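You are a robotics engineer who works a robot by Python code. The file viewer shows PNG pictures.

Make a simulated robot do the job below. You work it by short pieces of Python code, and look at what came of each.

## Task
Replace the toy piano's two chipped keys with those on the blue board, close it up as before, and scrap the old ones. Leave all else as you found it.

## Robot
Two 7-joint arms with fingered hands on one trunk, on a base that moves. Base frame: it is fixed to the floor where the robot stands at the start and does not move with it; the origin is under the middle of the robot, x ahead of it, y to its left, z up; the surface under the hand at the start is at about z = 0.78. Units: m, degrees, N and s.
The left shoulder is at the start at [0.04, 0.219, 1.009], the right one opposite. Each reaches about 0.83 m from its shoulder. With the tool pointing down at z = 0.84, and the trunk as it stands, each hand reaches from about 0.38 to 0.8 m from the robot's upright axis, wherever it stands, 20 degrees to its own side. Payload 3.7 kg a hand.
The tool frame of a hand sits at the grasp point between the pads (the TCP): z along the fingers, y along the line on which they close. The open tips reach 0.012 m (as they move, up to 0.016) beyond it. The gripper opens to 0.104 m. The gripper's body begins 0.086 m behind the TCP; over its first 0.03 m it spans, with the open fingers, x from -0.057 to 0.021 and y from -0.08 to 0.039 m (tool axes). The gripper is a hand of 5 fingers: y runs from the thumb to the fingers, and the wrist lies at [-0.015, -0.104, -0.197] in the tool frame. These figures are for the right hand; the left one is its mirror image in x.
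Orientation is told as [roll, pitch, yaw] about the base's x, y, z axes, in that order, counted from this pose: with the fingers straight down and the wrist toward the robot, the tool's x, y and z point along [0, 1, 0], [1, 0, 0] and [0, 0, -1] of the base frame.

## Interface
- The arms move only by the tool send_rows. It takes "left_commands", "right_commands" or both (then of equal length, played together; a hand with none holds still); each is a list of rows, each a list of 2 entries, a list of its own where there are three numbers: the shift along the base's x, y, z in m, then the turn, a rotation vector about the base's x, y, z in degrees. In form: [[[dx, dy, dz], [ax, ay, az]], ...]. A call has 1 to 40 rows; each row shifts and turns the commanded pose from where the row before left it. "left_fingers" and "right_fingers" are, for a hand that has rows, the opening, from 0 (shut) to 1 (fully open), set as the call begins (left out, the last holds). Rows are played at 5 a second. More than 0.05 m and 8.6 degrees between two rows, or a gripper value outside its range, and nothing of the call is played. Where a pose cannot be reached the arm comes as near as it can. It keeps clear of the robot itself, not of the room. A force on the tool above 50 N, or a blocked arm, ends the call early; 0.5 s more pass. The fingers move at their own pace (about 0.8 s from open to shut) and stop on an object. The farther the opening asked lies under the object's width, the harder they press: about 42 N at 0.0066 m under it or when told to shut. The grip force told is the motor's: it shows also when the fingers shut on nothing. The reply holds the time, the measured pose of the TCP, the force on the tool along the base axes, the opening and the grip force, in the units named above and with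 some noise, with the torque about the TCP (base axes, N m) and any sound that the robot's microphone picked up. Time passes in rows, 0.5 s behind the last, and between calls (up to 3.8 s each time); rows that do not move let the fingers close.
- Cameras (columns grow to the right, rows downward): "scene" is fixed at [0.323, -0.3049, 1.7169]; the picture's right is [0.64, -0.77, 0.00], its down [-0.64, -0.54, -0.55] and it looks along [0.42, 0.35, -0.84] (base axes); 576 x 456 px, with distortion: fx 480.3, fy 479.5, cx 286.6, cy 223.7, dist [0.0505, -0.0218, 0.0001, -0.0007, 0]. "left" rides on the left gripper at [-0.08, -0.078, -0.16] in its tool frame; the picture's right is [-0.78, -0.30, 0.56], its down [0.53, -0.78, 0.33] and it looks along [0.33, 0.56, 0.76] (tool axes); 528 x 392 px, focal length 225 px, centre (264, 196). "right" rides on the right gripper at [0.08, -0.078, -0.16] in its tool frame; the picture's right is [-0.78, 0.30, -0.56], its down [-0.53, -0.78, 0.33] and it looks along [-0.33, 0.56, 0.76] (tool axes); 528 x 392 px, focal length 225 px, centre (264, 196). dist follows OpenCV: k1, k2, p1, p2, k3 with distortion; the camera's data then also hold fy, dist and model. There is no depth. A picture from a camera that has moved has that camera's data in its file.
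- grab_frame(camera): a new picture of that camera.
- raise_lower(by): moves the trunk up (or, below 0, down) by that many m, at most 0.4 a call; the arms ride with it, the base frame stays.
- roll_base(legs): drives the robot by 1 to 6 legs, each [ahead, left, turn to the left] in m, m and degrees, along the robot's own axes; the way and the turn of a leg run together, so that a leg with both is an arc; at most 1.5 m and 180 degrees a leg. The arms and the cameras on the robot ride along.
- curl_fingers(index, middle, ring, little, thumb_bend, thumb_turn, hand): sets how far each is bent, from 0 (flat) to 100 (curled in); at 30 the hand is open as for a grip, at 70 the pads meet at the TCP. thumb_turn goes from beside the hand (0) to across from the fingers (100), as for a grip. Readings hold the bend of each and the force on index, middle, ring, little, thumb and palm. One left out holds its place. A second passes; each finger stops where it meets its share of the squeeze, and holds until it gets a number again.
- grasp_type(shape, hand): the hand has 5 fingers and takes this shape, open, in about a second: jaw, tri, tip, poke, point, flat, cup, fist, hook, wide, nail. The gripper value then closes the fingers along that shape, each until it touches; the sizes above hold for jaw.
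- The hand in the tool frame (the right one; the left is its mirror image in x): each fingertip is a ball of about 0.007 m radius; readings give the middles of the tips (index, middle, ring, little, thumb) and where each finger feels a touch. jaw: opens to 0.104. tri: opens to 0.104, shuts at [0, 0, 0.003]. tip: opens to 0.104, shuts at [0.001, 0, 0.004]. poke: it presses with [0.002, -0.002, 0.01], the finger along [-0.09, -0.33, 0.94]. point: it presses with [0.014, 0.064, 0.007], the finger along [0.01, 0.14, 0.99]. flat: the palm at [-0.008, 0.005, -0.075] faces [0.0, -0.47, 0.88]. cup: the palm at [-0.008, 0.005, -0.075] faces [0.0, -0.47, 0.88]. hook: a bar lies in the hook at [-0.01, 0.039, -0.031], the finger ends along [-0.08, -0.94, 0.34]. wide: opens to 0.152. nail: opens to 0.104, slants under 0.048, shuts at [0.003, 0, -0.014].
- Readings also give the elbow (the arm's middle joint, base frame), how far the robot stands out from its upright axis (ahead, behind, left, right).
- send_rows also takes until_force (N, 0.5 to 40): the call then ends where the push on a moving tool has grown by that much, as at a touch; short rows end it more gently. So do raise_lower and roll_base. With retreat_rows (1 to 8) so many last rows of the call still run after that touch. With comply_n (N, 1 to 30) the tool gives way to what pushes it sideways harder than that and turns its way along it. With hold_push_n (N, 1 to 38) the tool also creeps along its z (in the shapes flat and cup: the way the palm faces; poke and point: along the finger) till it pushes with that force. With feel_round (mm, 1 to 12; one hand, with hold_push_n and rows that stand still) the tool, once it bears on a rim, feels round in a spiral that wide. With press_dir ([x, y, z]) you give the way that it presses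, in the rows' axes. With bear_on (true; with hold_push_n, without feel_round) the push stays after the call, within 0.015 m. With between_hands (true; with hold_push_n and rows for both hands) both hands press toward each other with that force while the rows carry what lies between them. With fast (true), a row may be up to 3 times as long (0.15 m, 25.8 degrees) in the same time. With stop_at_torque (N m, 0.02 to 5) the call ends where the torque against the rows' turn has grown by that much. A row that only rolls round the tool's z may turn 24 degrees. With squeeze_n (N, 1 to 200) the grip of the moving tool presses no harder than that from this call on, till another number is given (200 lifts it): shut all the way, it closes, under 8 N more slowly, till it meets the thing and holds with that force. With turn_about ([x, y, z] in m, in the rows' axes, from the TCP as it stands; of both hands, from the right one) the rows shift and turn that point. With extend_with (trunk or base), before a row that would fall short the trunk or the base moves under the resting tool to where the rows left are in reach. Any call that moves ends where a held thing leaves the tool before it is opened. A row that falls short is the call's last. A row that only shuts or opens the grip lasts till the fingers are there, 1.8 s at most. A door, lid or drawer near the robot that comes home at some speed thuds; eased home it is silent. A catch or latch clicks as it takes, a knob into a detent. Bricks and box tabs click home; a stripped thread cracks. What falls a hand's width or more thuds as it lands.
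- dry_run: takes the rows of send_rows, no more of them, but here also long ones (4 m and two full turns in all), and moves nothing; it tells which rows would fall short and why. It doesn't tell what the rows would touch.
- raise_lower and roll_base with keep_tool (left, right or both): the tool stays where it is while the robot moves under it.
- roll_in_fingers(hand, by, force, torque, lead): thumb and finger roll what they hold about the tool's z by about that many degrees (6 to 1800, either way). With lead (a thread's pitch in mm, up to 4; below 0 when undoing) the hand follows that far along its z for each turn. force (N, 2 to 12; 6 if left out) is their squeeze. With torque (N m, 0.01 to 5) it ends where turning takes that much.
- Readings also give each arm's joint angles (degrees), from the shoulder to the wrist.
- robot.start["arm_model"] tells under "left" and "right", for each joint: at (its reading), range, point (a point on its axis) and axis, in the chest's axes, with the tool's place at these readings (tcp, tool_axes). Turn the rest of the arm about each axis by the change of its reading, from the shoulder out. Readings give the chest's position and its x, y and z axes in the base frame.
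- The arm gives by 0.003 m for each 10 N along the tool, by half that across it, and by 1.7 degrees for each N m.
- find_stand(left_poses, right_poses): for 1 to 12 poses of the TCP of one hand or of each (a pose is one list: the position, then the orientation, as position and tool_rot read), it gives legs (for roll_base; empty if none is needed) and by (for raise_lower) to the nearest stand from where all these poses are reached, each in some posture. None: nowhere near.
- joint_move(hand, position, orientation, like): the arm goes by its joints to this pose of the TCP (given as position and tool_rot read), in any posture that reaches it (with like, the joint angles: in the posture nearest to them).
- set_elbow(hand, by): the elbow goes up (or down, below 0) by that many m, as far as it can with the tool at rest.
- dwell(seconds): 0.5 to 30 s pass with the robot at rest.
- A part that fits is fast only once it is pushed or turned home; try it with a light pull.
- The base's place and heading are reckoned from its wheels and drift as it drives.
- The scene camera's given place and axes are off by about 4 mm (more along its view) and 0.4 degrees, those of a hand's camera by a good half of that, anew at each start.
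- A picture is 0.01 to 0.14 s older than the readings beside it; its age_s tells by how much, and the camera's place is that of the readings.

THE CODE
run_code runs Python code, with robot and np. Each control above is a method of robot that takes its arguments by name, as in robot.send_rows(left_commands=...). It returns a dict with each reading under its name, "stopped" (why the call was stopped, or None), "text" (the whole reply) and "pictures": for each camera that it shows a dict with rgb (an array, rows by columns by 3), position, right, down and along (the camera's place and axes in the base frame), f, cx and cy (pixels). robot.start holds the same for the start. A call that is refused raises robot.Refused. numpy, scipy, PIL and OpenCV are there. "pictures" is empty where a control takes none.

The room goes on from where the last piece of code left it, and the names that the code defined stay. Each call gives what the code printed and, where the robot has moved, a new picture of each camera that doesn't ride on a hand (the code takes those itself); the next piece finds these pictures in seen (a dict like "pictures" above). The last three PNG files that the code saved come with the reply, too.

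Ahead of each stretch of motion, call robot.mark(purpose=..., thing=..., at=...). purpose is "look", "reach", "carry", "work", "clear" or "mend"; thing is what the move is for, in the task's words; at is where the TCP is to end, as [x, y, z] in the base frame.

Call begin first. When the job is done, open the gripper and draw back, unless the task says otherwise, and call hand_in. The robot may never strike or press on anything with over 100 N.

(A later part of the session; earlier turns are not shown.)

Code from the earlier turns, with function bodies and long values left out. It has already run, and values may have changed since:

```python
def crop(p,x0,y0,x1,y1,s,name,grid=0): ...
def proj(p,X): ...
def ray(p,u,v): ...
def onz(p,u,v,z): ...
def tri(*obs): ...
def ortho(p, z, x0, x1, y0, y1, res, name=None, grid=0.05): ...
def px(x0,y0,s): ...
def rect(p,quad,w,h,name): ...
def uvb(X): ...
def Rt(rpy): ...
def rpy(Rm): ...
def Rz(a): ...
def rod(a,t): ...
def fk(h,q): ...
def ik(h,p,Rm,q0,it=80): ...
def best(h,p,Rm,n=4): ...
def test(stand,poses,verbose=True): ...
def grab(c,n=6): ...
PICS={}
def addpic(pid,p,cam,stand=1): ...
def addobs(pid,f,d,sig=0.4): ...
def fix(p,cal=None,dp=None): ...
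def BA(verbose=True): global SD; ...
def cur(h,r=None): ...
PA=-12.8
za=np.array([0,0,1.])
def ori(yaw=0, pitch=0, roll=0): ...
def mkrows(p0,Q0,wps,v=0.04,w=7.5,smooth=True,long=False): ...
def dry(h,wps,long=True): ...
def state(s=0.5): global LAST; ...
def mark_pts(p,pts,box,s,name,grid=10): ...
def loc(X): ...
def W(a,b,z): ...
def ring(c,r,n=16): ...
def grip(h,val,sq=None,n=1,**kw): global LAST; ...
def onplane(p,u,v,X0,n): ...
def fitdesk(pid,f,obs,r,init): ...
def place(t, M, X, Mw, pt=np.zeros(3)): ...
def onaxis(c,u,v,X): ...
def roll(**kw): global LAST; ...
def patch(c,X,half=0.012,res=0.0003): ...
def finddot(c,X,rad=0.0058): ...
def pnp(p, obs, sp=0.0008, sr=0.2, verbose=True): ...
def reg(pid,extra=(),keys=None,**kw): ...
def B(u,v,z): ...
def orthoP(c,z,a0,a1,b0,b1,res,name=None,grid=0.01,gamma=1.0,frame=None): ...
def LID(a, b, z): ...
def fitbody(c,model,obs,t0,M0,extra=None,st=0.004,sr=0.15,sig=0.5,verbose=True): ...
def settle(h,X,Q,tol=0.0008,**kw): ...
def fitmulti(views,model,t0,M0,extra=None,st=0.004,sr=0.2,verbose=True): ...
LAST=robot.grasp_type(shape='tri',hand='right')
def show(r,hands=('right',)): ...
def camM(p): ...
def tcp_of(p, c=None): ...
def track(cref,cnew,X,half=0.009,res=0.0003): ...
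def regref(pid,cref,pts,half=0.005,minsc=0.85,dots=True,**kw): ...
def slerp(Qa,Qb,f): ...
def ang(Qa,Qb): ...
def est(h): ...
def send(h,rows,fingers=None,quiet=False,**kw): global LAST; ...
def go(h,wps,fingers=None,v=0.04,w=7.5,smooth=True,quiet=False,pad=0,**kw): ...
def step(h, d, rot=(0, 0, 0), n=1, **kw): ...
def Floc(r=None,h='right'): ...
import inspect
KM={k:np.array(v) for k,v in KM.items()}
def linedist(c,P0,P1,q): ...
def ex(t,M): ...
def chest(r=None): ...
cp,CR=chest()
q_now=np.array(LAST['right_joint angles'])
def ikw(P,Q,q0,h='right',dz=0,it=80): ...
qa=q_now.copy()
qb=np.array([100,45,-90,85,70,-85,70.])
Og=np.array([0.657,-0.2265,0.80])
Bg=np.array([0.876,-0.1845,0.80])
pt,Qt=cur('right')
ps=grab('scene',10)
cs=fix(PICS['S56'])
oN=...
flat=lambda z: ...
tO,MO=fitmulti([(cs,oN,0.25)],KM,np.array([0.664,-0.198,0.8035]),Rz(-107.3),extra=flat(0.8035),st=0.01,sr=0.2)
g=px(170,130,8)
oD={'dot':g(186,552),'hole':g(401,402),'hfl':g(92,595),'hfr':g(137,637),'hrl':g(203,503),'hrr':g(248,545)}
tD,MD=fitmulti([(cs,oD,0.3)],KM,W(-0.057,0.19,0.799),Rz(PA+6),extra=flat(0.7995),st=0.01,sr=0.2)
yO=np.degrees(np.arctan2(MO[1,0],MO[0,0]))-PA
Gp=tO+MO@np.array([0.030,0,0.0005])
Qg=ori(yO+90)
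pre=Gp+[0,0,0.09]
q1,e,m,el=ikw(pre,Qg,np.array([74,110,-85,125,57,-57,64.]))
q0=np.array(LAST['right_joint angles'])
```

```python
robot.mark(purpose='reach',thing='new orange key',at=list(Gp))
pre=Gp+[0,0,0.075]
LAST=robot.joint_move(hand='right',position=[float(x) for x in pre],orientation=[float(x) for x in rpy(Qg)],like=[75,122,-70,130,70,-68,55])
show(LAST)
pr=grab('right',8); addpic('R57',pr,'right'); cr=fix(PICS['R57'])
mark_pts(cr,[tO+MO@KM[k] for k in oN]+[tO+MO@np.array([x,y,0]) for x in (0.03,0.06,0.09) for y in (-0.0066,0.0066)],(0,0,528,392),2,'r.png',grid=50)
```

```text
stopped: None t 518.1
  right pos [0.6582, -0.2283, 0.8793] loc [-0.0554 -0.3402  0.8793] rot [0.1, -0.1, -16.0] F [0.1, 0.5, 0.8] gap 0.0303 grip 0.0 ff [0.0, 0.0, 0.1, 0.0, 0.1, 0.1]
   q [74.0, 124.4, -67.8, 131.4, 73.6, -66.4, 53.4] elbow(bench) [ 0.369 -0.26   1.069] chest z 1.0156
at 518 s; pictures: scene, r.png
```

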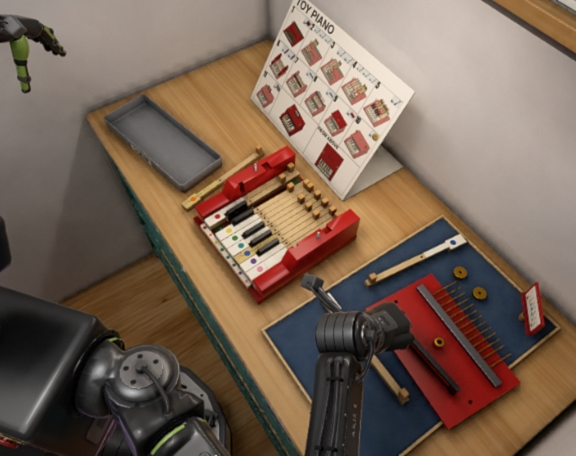

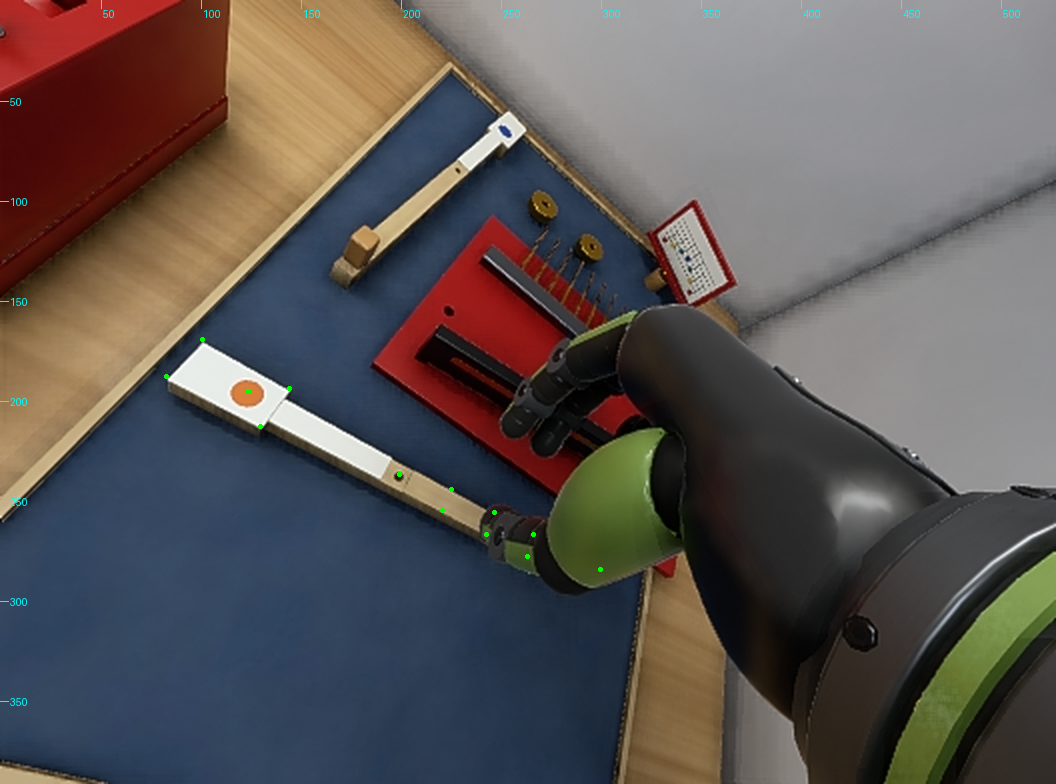

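```python
ps=grab('scene',12); addpic('S57',ps,'scene'); cs=fix(PICS['S57'])
orthoP(cs,0.8268,-0.18,0.12,-0.14,0.14,0.0003,'o.png',0.02)
crop(pr,70,155,260,285,5.5,'r.png',grid=10)
crop(pr,230,140,345,300,6,'r2.png',grid=10)
```

```text
at 518 s; pictures: o.png, r.png, r2.png
```

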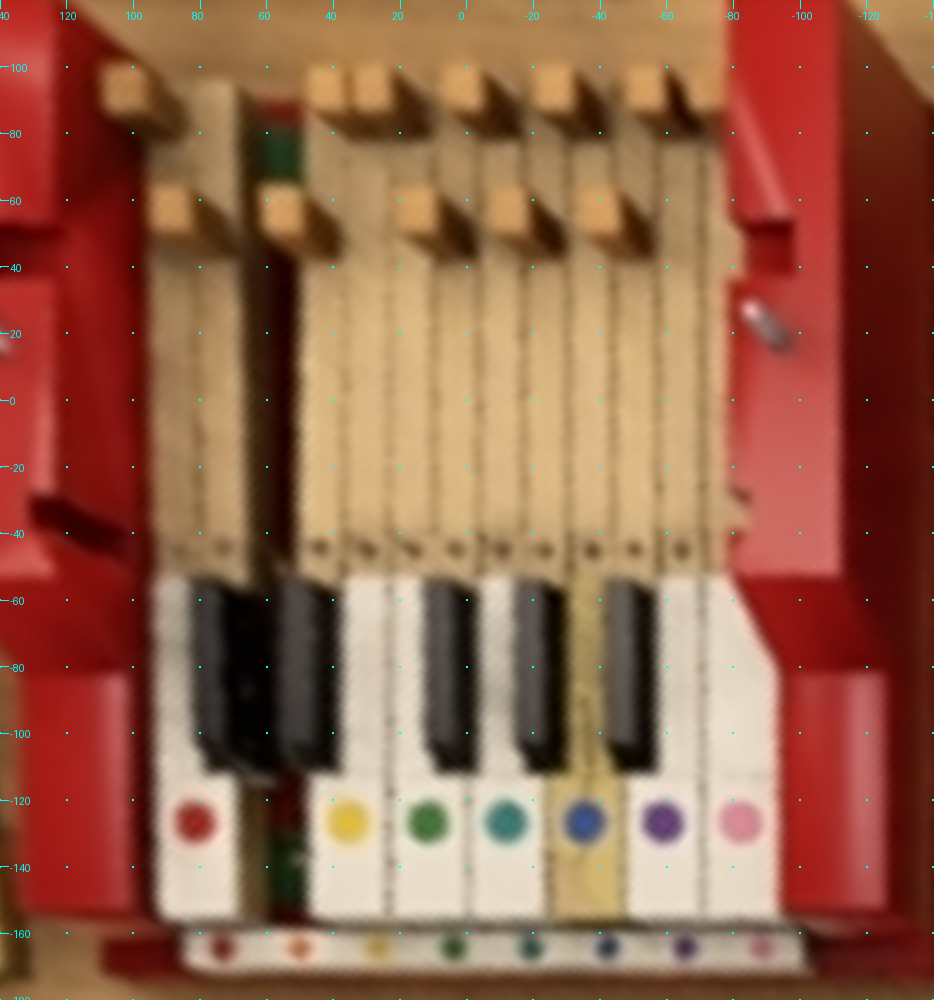

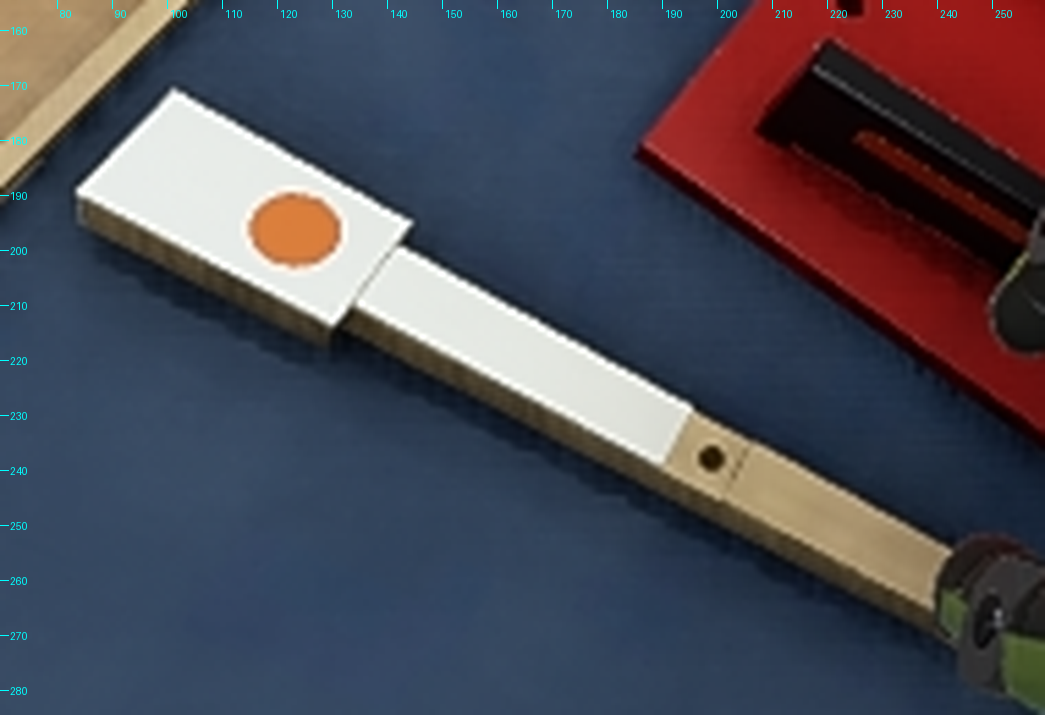

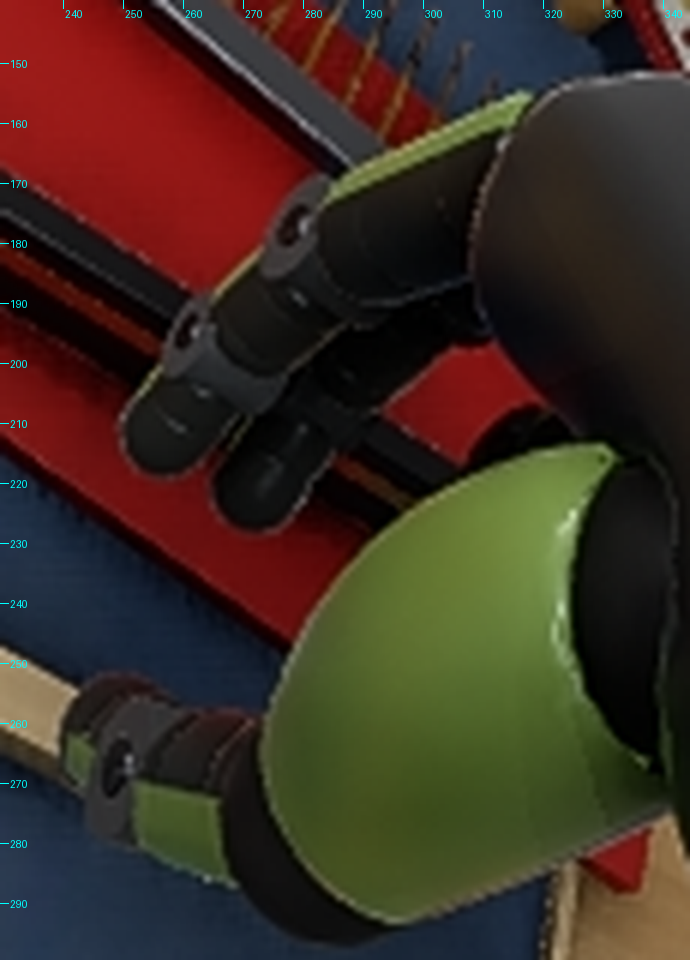

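```python
g=px(70,155,5.5)
oR={'dot':g(295,230),'hole':g(712,458),'hfl':g(175,89),'hfr':g(76,190),'hrl':g(414,222),'hrr':g(333,327),'wl':g(695,407),'wr':g(664,463),'nl':g(398,243),'nr':g(353,301)}
Pk={k:onz(cr,*q,0.8036) for k,q in oR.items()}
e1=Pk['hole']-Pk['dot']; e1/=np.linalg.norm(e1); e2=np.cross(za,e1)
for k in Pk: print(k,Pk[k].round(4),np.round([(Pk[k]-Pk['hole'])@e1,(Pk[k]-Pk['hole'])@e2],4))
for k in ['dot','hole','hfl','hfr','hrl','hrr']: print(k,tri((cs if 0 else fix(PICS['S56']),*oN[k]),(cr,*oR[k])))
pt,Qt=cur('right'); g=px(230,140,6)
def intool(q,x):
    d=ray(cr,*q); o=cr['position']; ol=Qt.T@(o-pt); dl=Qt.T@d; return (ol+dl*(x-ol[0])/dl[0]).round(4)
print('tip',intool(g(165,432),0.0087),'DIP',intool(g(190,335),0.0175),'PIP',intool(g(293,230),0.0185),'outer',intool(g(200,298),0.009),intool(g(255,250),0.009),intool(g(315,173),0.010),intool(g(520,92),0.012))
print('thumb IP',intool(g(122,765),0.009))
```

```text
dot [ 0.6872 -0.1213  0.8036] [-0.0814  0.    ]
hole [ 0.6645 -0.1995  0.8036] [0. 0.]
hfl [ 0.7056 -0.0978  0.8036] [-0.1092  0.0111]
hfr [ 0.6843 -0.0916  0.8036] [-0.1092 -0.0111]
hrl [ 0.6943 -0.1381  0.8036] [-0.0674  0.0116]
hrr [ 0.6724 -0.1316  0.8036] [-0.0675 -0.0114]
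wl [ 0.6734 -0.1943  0.8036] [-0.0075  0.0071]
wr [ 0.6616 -0.1908  0.8036] [-0.0076 -0.0052]
nl [ 0.6897 -0.1367  0.8036] [-0.0674  0.0068]
nr [ 0.6776 -0.1331  0.8036] [-0.0675 -0.0059]
dot (array([ 0.6863, -0.1215,  0.8068]), [array([-0.3,  0.3]), array([ 0.2, -0.3])])
hole (array([ 0.6647, -0.1996,  0.8039]), [array([-0.4,  0.3]), array([ 0.2, -0.3])])
hfl (array([ 0.7048, -0.0981,  0.8067]), [array([-0.3,  0.6]), array([ 0.1, -0.5])])
hfr (array([ 0.6805, -0.0933,  0.8145]), [array([ 0.2, -0. ]), array([-0.1,  0.1])])
hrl (array([ 0.6935, -0.138 ,  0.8067]), [array([-0.3,  0.4]), array([ 0.1, -0.3])])
hrr (array([ 0.6717, -0.1316,  0.8063]), [array([-0.2,  0.1]), array([ 0.1, -0.1])])
tip [0.0087 0.0213 0.0054] DIP [ 0.0175  0.0274 -0.0104] PIP [ 0.0185  0.0355 -0.0322] outer [0.009  0.0501 0.011 ] [ 0.009   0.0539 -0.0027] [ 0.01    0.0627 -0.0157] [ 0.012   0.0461 -0.0646]
thumb IP [ 0.009  -0.0336 -0.0177]
at 518 s; pictures: none, as the robot has not moved
```

```python
KM.update(dot=np.array([-0.0814,0,0]),hfl=np.array([-0.1094,0.0113,0]),hfr=np.array([-0.1094,-0.0113,0]),hrl=np.array([-0.0675,0.0114,0]),hrr=np.array([-0.0675,-0.0114,0]),wl=np.array([-0.0076,0.0063,0]),wr=np.array([-0.0076,-0.0063,0]),nl=np.array([-0.0675,0.0063,0]),nr=np.array([-0.0675,-0.0063,0]))
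tO=np.array([0.6652,-0.1997,0.8032]); MO=Rz(-106.05); yO=-106.05-PA
Gp=tO+MO@np.array([0.030,0,0.0003]); Qg=ori(yO+90,-6)
Gp=Gp+MO@np.array([0,-0.0003,0])
o=dry('right',[(Gp+[0,0,0.02],Qg),(Gp,Qg)])
robot.mark(purpose='reach',thing='new orange key',at=list(Gp))
go('right',[(Gp+[0,0,0.022],Qg,0.018),(Gp+[0,0,0.008],Qg,0.008)],fingers=0.25,w=3,quiet=True)
go('right',[(Gp,Qg,0.004)],until_force=3,pad=1)
pr=grab('right',8); addpic('R58',pr,'right'); cr=fix(PICS['R58'])
mark_pts(cr,[tO+MO@KM[k] for k in oR],(60,90,320,290),4,'r.png',grid=20)
print(LAST['right_fingertips'])
```

```text
every row is in reach
right fingertips at the last pose, as now bent (base frame): [[0.68, -0.226, 0.802], [0.675, -0.243, 0.802], [0.637, -0.249, 0.857], [0.632, -0.26, 0.864], [0.635, -0.223, 0.798]]
stopped: None t 520.9
  right pos [0.6563, -0.2274, 0.8039] loc [-0.0575 -0.3397  0.8039] rot [-0.1, -5.8, -15.9] F [-0.3, -0.1, 0.8] gap 0.0265 grip 0.0 ff [0.0, 0.0, 0.0, 0.1, 0.1, 0.0]
   q [74.3, 125.8, -86.0, 136.6, 49.9, -54.0, 67.0] elbow(bench) [ 0.363 -0.262  1.055] chest z 1.0058
[[0.0089, 0.0202, 0.0037], [-0.0092, 0.0201, 0.0039], [-0.0249, -0.0066, -0.0548], [-0.0356, -0.0083, -0.0612], [0.0009, -0.0206, 0.0023]]
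at 521 s; pictures: scene, r.png
```

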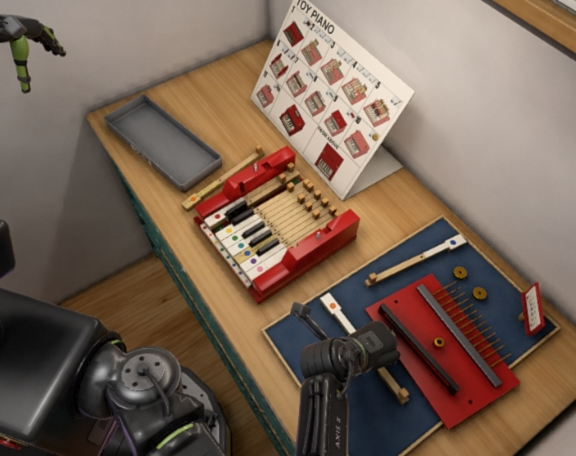

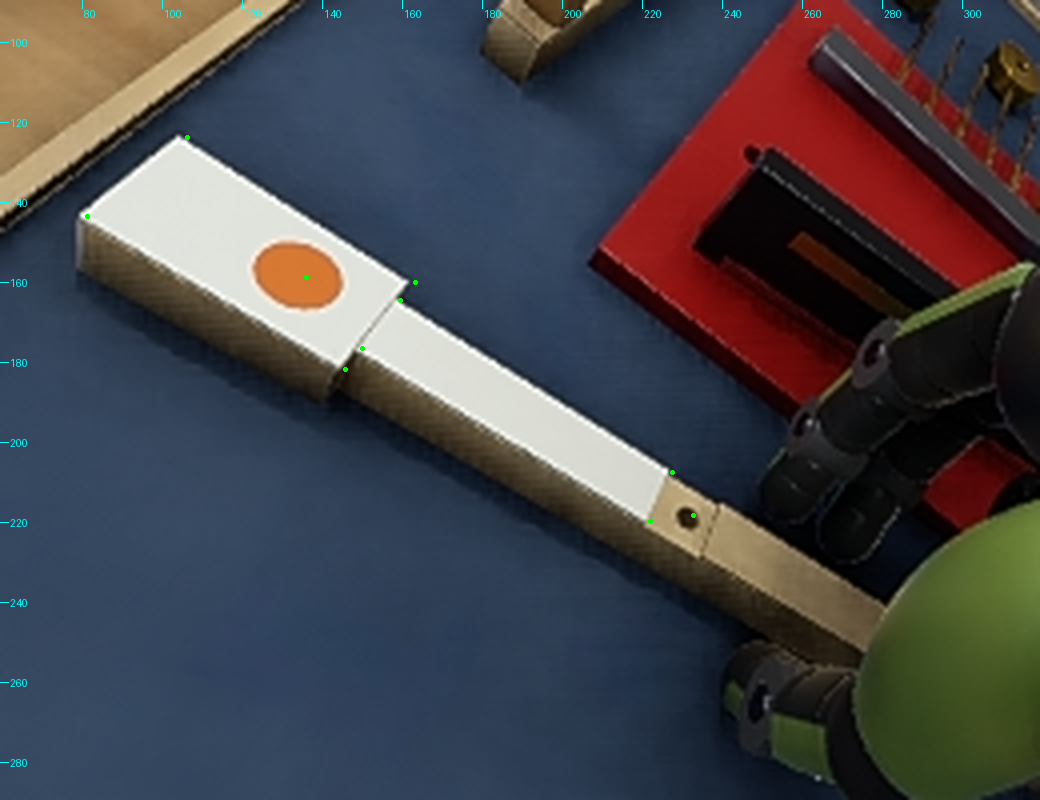

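```python
g=px(60,90,4)
oR2={'dot':g(298,275.5),'hole':g(688,517),'hfl':g(180,135),'hfr':g(81,213),'hrl':g(409,281),'hrr':g(342,369),'wl':g(668,473),'wr':g(647,521),'nl':g(396,298),'nr':g(358,346),'hfrb':g(81,273),'hrrb':g(329,402)}
pt,Qt=cur('right')
t,M=fitmulti([(cr,oR2,0.3)],KM,tO,MO,extra=lambda t,M:M[2,:2]/0.005,st=0.005,sr=0.1)
print(t,'key top at grip',t+M@[0.03,0,0],'TCP',pt)
for f in LAST['right_fingertips']: print((M.T@(pt+Qt@np.array(f)-t)).round(4))
for k in ('dot','hole','hfl','hfr','hrl','hrr'): print(k,tri((fix(PICS['R57']),*oR[k]),(cr,*oR2[k]))[0].round(4))
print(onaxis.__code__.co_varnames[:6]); 
for a,b in (('hfr','hfrb'),('hrr','hrrb')):
    X=t+M@KM[a]; zs=np.linspace(0.008,0.02,121); print(b,zs[np.argmin([np.linalg.norm(proj(cr,X-z*za)-oR2[b]) for z in zs])])
```

```text
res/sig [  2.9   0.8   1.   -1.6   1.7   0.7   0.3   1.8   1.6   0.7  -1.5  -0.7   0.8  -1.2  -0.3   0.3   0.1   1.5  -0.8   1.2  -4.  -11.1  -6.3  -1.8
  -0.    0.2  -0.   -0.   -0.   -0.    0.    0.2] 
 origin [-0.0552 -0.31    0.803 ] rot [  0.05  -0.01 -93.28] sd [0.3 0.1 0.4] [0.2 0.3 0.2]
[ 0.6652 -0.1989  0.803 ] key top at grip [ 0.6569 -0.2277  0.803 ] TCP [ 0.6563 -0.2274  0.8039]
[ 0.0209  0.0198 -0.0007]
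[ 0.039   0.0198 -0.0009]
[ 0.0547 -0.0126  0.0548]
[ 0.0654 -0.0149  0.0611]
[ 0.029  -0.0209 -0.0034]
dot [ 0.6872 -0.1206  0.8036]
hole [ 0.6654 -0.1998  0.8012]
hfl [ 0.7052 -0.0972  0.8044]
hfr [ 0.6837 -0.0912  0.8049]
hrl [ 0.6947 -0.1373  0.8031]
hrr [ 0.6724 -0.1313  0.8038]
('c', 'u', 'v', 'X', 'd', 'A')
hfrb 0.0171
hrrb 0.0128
at 521 s; pictures: none, as the robot has not moved
```

```python
o_={k:v for k,v in oR2.items() if k not in('hfrb','hrrb')}
t,M=fitmulti([(cr,o_,0.3)],KM,tO,MO,st=0.005,sr=0.1)
print(t+M@[0.03,0,0])
t,M=fitmulti([(cr,o_,0.3),(fix(PICS['R57']),oR,0.5),(fix(PICS['S56']),oN,0.4)],KM,tO,MO,st=0.005,sr=0.1)
print(t+M@[0.03,0,0])
im=dict(pr); im['rgb']=(255*(pr['rgb']/255.)**0.6).astype(np.uint8)
crop(im,70,115,180,205,9,'r.png',grid=10)
```

```text
res/sig [ 2.6  0.3  0.3 -1.3  0.3 -0.5 -1.  -0.3  1.1  0.8 -1.1 -1.2 -0.1 -0.8 -0.4  0.5 -0.2  1.5 -0.5  0.9  0.   0.2 -0.1  0.2  0.2  0. ] 
 origin [-0.0551 -0.31    0.8025] rot [ -1.2    0.75 -92.99] sd [0.3 0.1 0.5] [0.5 0.8 0.3]
[ 0.6571 -0.2278  0.8021]
res/sig [ 3.5  0.6  0.6 -1.6  1.  -0.2  0.2  0.2  1.7  1.   0.  -0.9  0.2 -0.9  0.1  0.3  0.6  1.7  0.5  1.1 -1.1 -0.8 -1.2 -1.6 -2.1 -1.3 -2.4 -0.8 -1.7
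 -0.7 -0.9 -1.  -2.1 -0.2 -1.9  0.4 -2.  -0.3 -1.5 -0.4 -1.1  0.8 -1.   0.4 -1.4  1.1 -0.   0.2 -1.1  1.1 -0.4  0.3 -0.3  0.6  0.1  0.1 -0.2  0.2
  0.2  0.1] 
 origin [-0.0548 -0.3102  0.8022] rot [ -1.24   0.92 -92.84] sd [0.2 0.1 0.4] [0.4 0.7 0.2]
[ 0.6574 -0.2281  0.8017]
at 521 s; pictures: r.png
```

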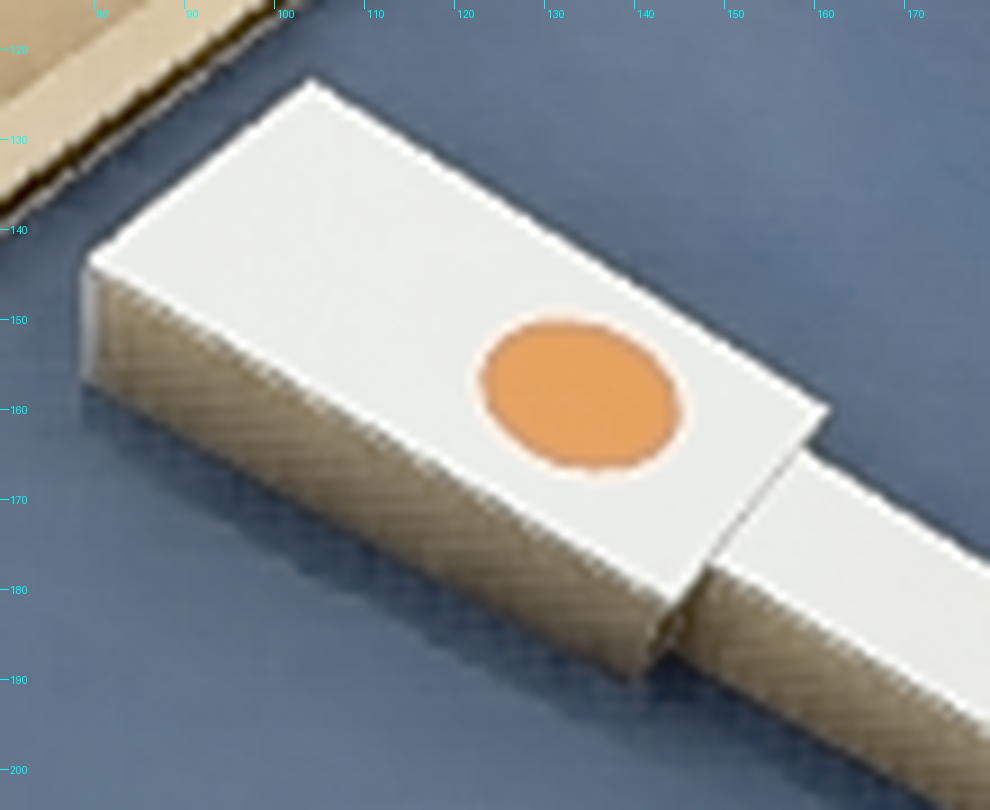

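```python
step('right',(0.0003,0,-0.0016),n=1,quiet=True)
grip('right',0.0,sq=6,n=3)
pt,Qt=cur('right')
pr=grab('right',6); addpic('R59',pr,'right'); cr=fix(PICS['R59'])
crop(pr,60,90,320,290,4,'r.png',grid=20)
```

```text
stopped: None t 523.3
  right pos [0.657, -0.2283, 0.8018] loc [-0.0566 -0.3405  0.8018] rot [-0.1, -5.8, -15.8] F [-0.13, -0.18, 0.4] gap 0.0102 grip 6.2 ff [2.5, 2.7, 0.0, 0.1, 5.2, 0.0]
   q [74.3, 125.7, -86.4, 136.5, 49.4, -53.7, 67.2] elbow(bench) [ 0.363 -0.265  1.054] chest z 1.0058
   touch [[0.0092, 0.0055, 0.0031], [-0.0092, 0.0051, 0.0031], None, None, [0.0005, -0.0079, 0.0031]]
   tips [[0.0101, 0.0113, 0.0037], [-0.0092, 0.0095, 0.0049], [-0.0247, -0.0068, -0.063], [-0.0365, -0.0077, -0.0682], [0.0003, -0.014, 0.0033]]
at 523 s; pictures: scene, r.png
```

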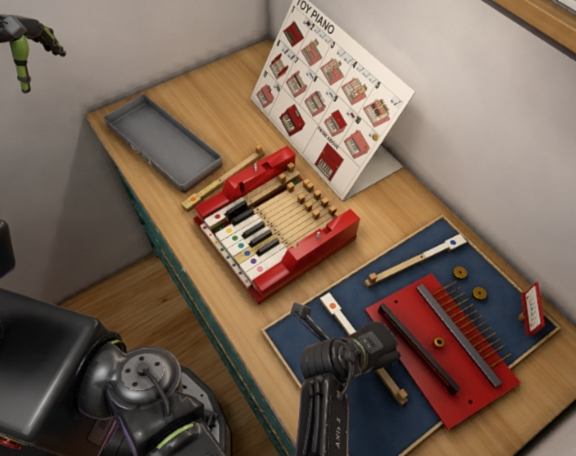

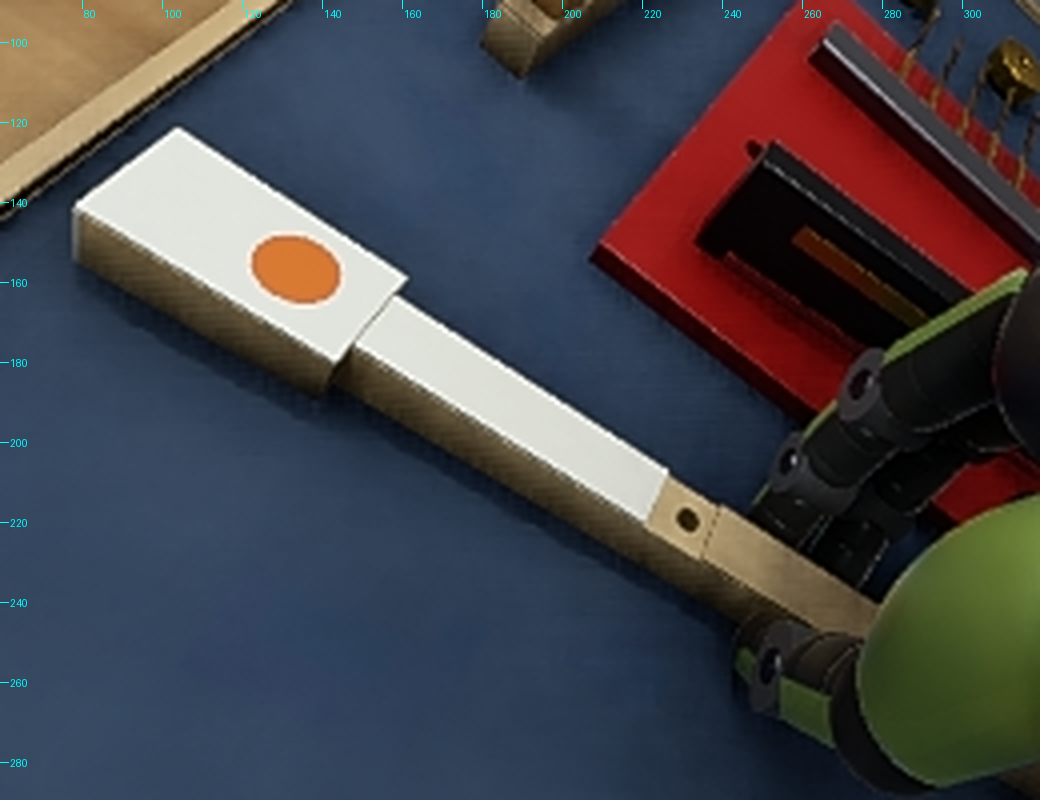

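```python
pt,Qt=cur('right')
Pd=W(-0.0147,0.0585,0.875); Qd=ori(90,-6)
robot.mark(purpose='carry',thing='new orange key',at=list(W(-0.0147,0.0585,0.838)))
go('right',[(pt+[0,0,0.012],None,0.006),(pt+[0,0,0.05],None,0.015)])
pr=grab('right',8); addpic('R60',pr,'right'); cr=fix(PICS['R60'])
crop(pr,60,90,320,290,4,'r.png',grid=20)
pt,Qt=cur('right')
wps=[(np.array([0.675,-0.19,0.93]),ori(10,-6)),(W(-0.0147,0.0,0.935),ori(80,-6)),(W(-0.0147,0.0585,0.92),Qd),(Pd,Qd)]
o=dry('right',wps)
```

```text
stopped: None t 525.0
  right pos [0.6569, -0.2291, 0.852] loc [-0.0565 -0.3413  0.852 ] rot [-0.1, -5.8, -15.9] F [-0.2, -0.4, -1.4] gap 0.0102 grip 5.6 ff [2.5, 2.7, 0.1, 0.0, 5.1, 0.0]
   q [73.8, 127.6, -73.8, 136.1, 62.8, -59.1, 59.7] elbow(bench) [ 0.358 -0.266  1.059] chest z 1.0049
   touch [[0.0095, 0.0049, 0.0031], [-0.0086, 0.0058, 0.0035], None, None, [0.0001, -0.0082, 0.0038]]
every row is in reach
right fingertips at the last pose, as now bent (base frame): [[0.78, 0.165, 0.872], [0.797, 0.16, 0.872], [0.808, 0.134, 0.94], [0.819, 0.131, 0.945], [0.783, 0.139, 0.87]]
at 525 s; pictures: scene, r.png
```

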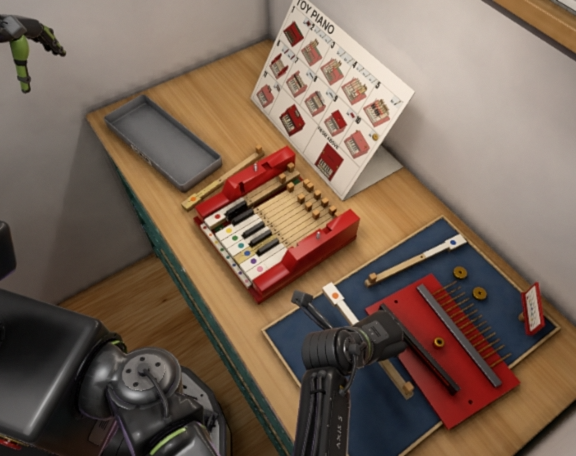

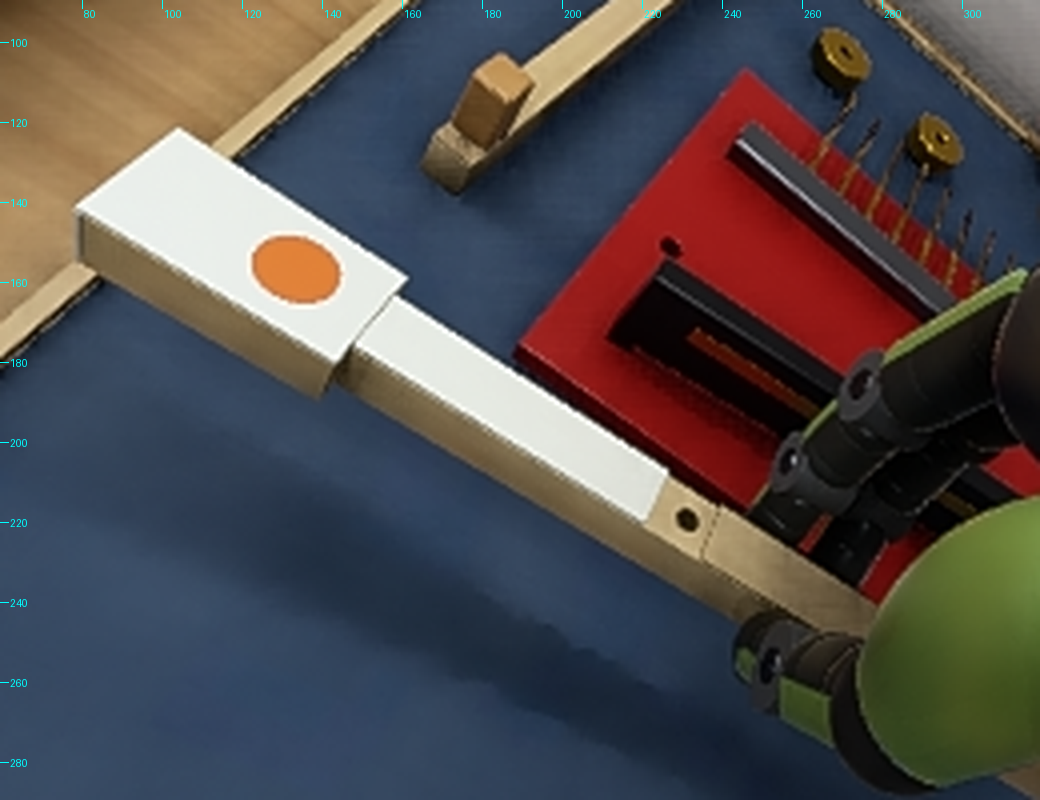

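```python
Pd=W(-0.0147,0.0585,0.868)
wps=[(np.array([0.668,-0.205,0.925]),ori(6,-6),0.03),(W(-0.0147,0.0,0.935),ori(80,-6),0.03),(W(-0.0147,0.0585,0.915),Qd,0.025),(Pd,Qd,0.015)]
go('right',wps,w=6.5,pad=1)
pr=grab('right',10); addpic('R61',pr,'right'); cr=fix(PICS['R61'])
ps=grab('scene',10); addpic('S61',ps,'scene'); cs=fix(PICS['S61'])
crop(pr,0,0,528,392,2,'r0.png')
crop(pr,60,90,320,290,4,'r.png',grid=20)
crop(ps,185,135,345,305,6,'s.png')
```

```text
stopped: None t 530.6
  right pos [0.7859, 0.149, 0.8671] loc [-0.0145  0.056   0.8671] rot [0.0, -6.4, 77.0] F [-0.8, 0.7, -0.2] gap 0.0102 grip 5.6 ff [2.4, 2.6, 0.0, 0.0, 5.1, 0.0]
   q [70.3, 54.1, -52.7, 93.9, 93.8, -70.6, -20.2] elbow(bench) [ 0.631 -0.035  0.951] chest z 1.0056
   touch [[0.0085, 0.0054, 0.003], [-0.0092, 0.0048, 0.0028], None, None, [0.0005, -0.0075, 0.003]]
at 531 s; pictures: scene, r0.png, r.png, s.png
```

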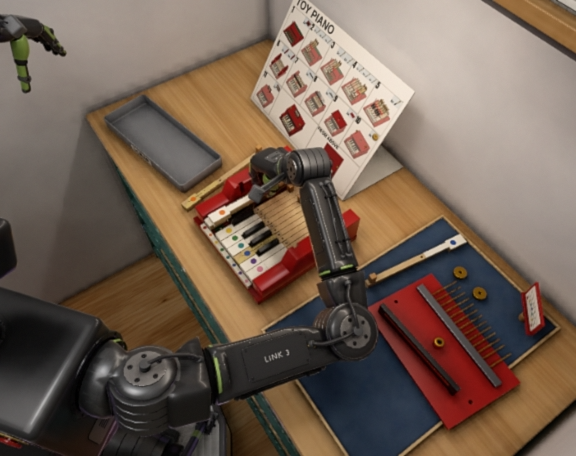

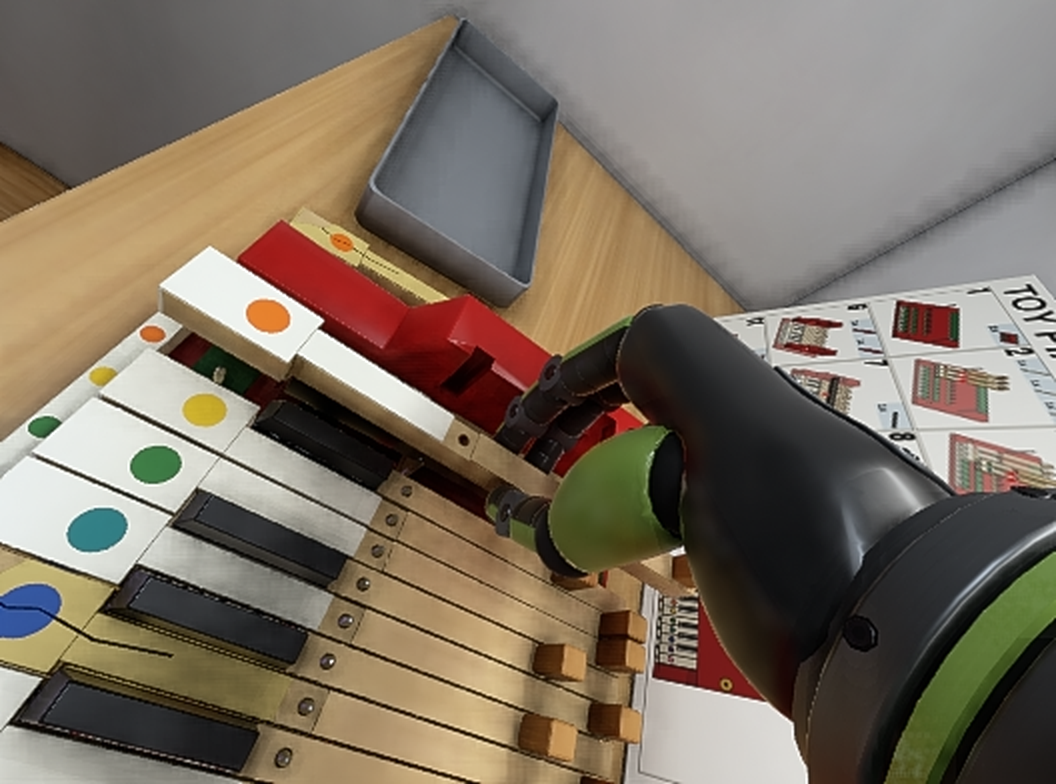

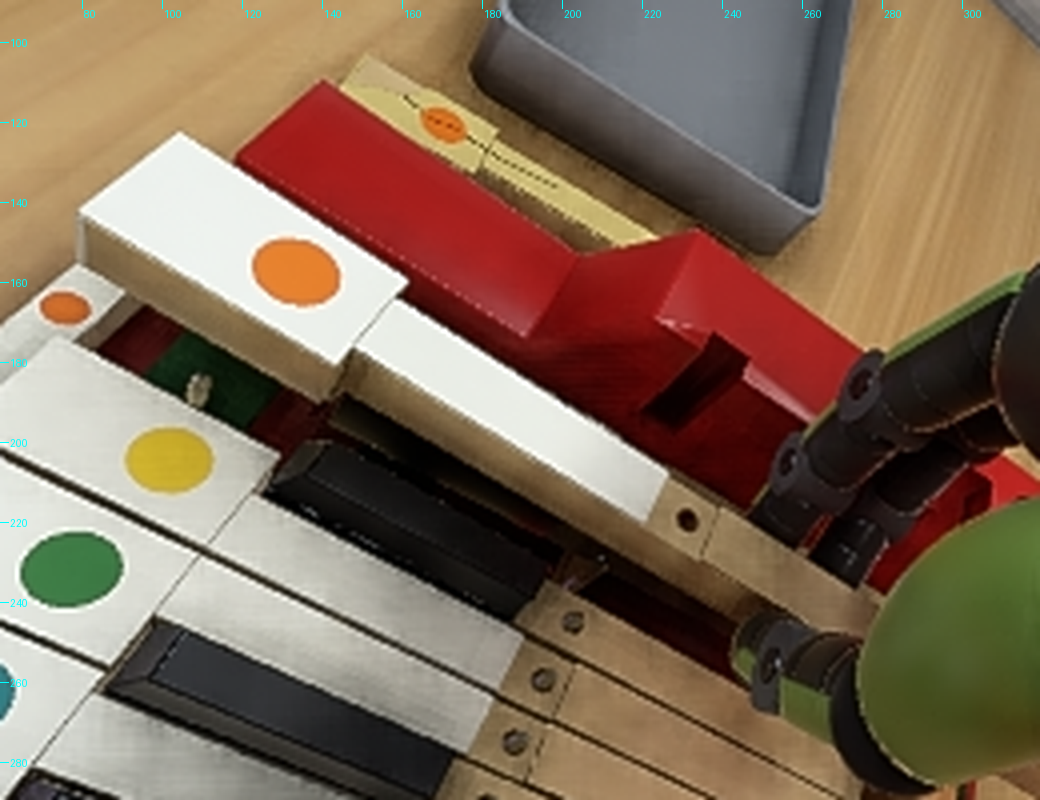

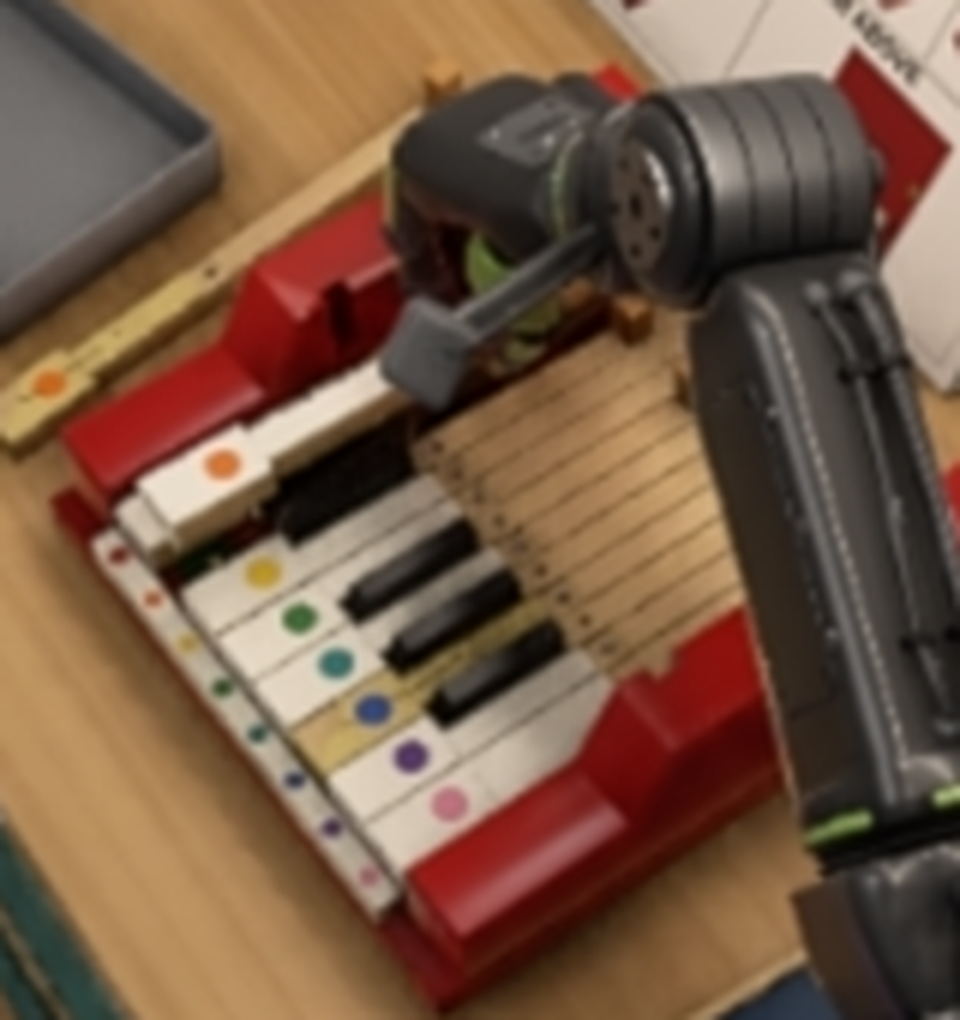

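```python
c61=reg('R61',keys=['yellow','green','teal','blue'])
print('tcp',loc(tcp_of(PICS['R61'],c61)[0]),rpy(tcp_of(PICS['R61'],c61)[1]))
orthoP(c61,0.8268,-0.17,0.04,-0.07,0.09,0.0002,'o.png',0.01,gamma=0.7)
im=dict(pr); im['rgb']=(255*(pr['rgb']/255.)**0.6).astype(np.uint8)
crop(im,185,200,255,265,14,'r.png',grid=10)
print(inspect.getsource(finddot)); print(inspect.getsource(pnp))
```

```text
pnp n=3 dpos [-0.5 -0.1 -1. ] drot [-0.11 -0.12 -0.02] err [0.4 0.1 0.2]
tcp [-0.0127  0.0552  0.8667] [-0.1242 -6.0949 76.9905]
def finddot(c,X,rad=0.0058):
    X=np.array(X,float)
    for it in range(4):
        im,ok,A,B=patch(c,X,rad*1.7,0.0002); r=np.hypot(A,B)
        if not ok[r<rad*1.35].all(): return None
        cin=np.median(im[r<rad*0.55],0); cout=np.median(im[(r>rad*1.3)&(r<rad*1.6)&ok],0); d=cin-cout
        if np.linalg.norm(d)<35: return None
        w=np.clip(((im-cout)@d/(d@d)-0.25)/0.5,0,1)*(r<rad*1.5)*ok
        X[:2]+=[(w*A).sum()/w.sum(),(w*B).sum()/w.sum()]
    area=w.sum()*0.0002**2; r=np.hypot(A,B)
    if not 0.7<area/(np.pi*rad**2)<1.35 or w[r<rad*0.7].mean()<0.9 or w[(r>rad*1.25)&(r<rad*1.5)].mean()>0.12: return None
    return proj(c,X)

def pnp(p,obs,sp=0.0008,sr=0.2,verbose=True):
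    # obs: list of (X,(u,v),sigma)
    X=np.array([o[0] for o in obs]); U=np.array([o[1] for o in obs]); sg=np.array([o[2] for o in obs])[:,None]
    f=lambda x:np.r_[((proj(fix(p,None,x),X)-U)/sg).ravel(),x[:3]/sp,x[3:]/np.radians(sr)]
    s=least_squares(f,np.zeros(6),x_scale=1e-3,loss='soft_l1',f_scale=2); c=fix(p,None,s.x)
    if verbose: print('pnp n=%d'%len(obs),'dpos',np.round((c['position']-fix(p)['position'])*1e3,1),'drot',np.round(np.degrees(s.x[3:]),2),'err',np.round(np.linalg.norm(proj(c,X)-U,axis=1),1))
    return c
at 531 s; pictures: o.png, r.png
```

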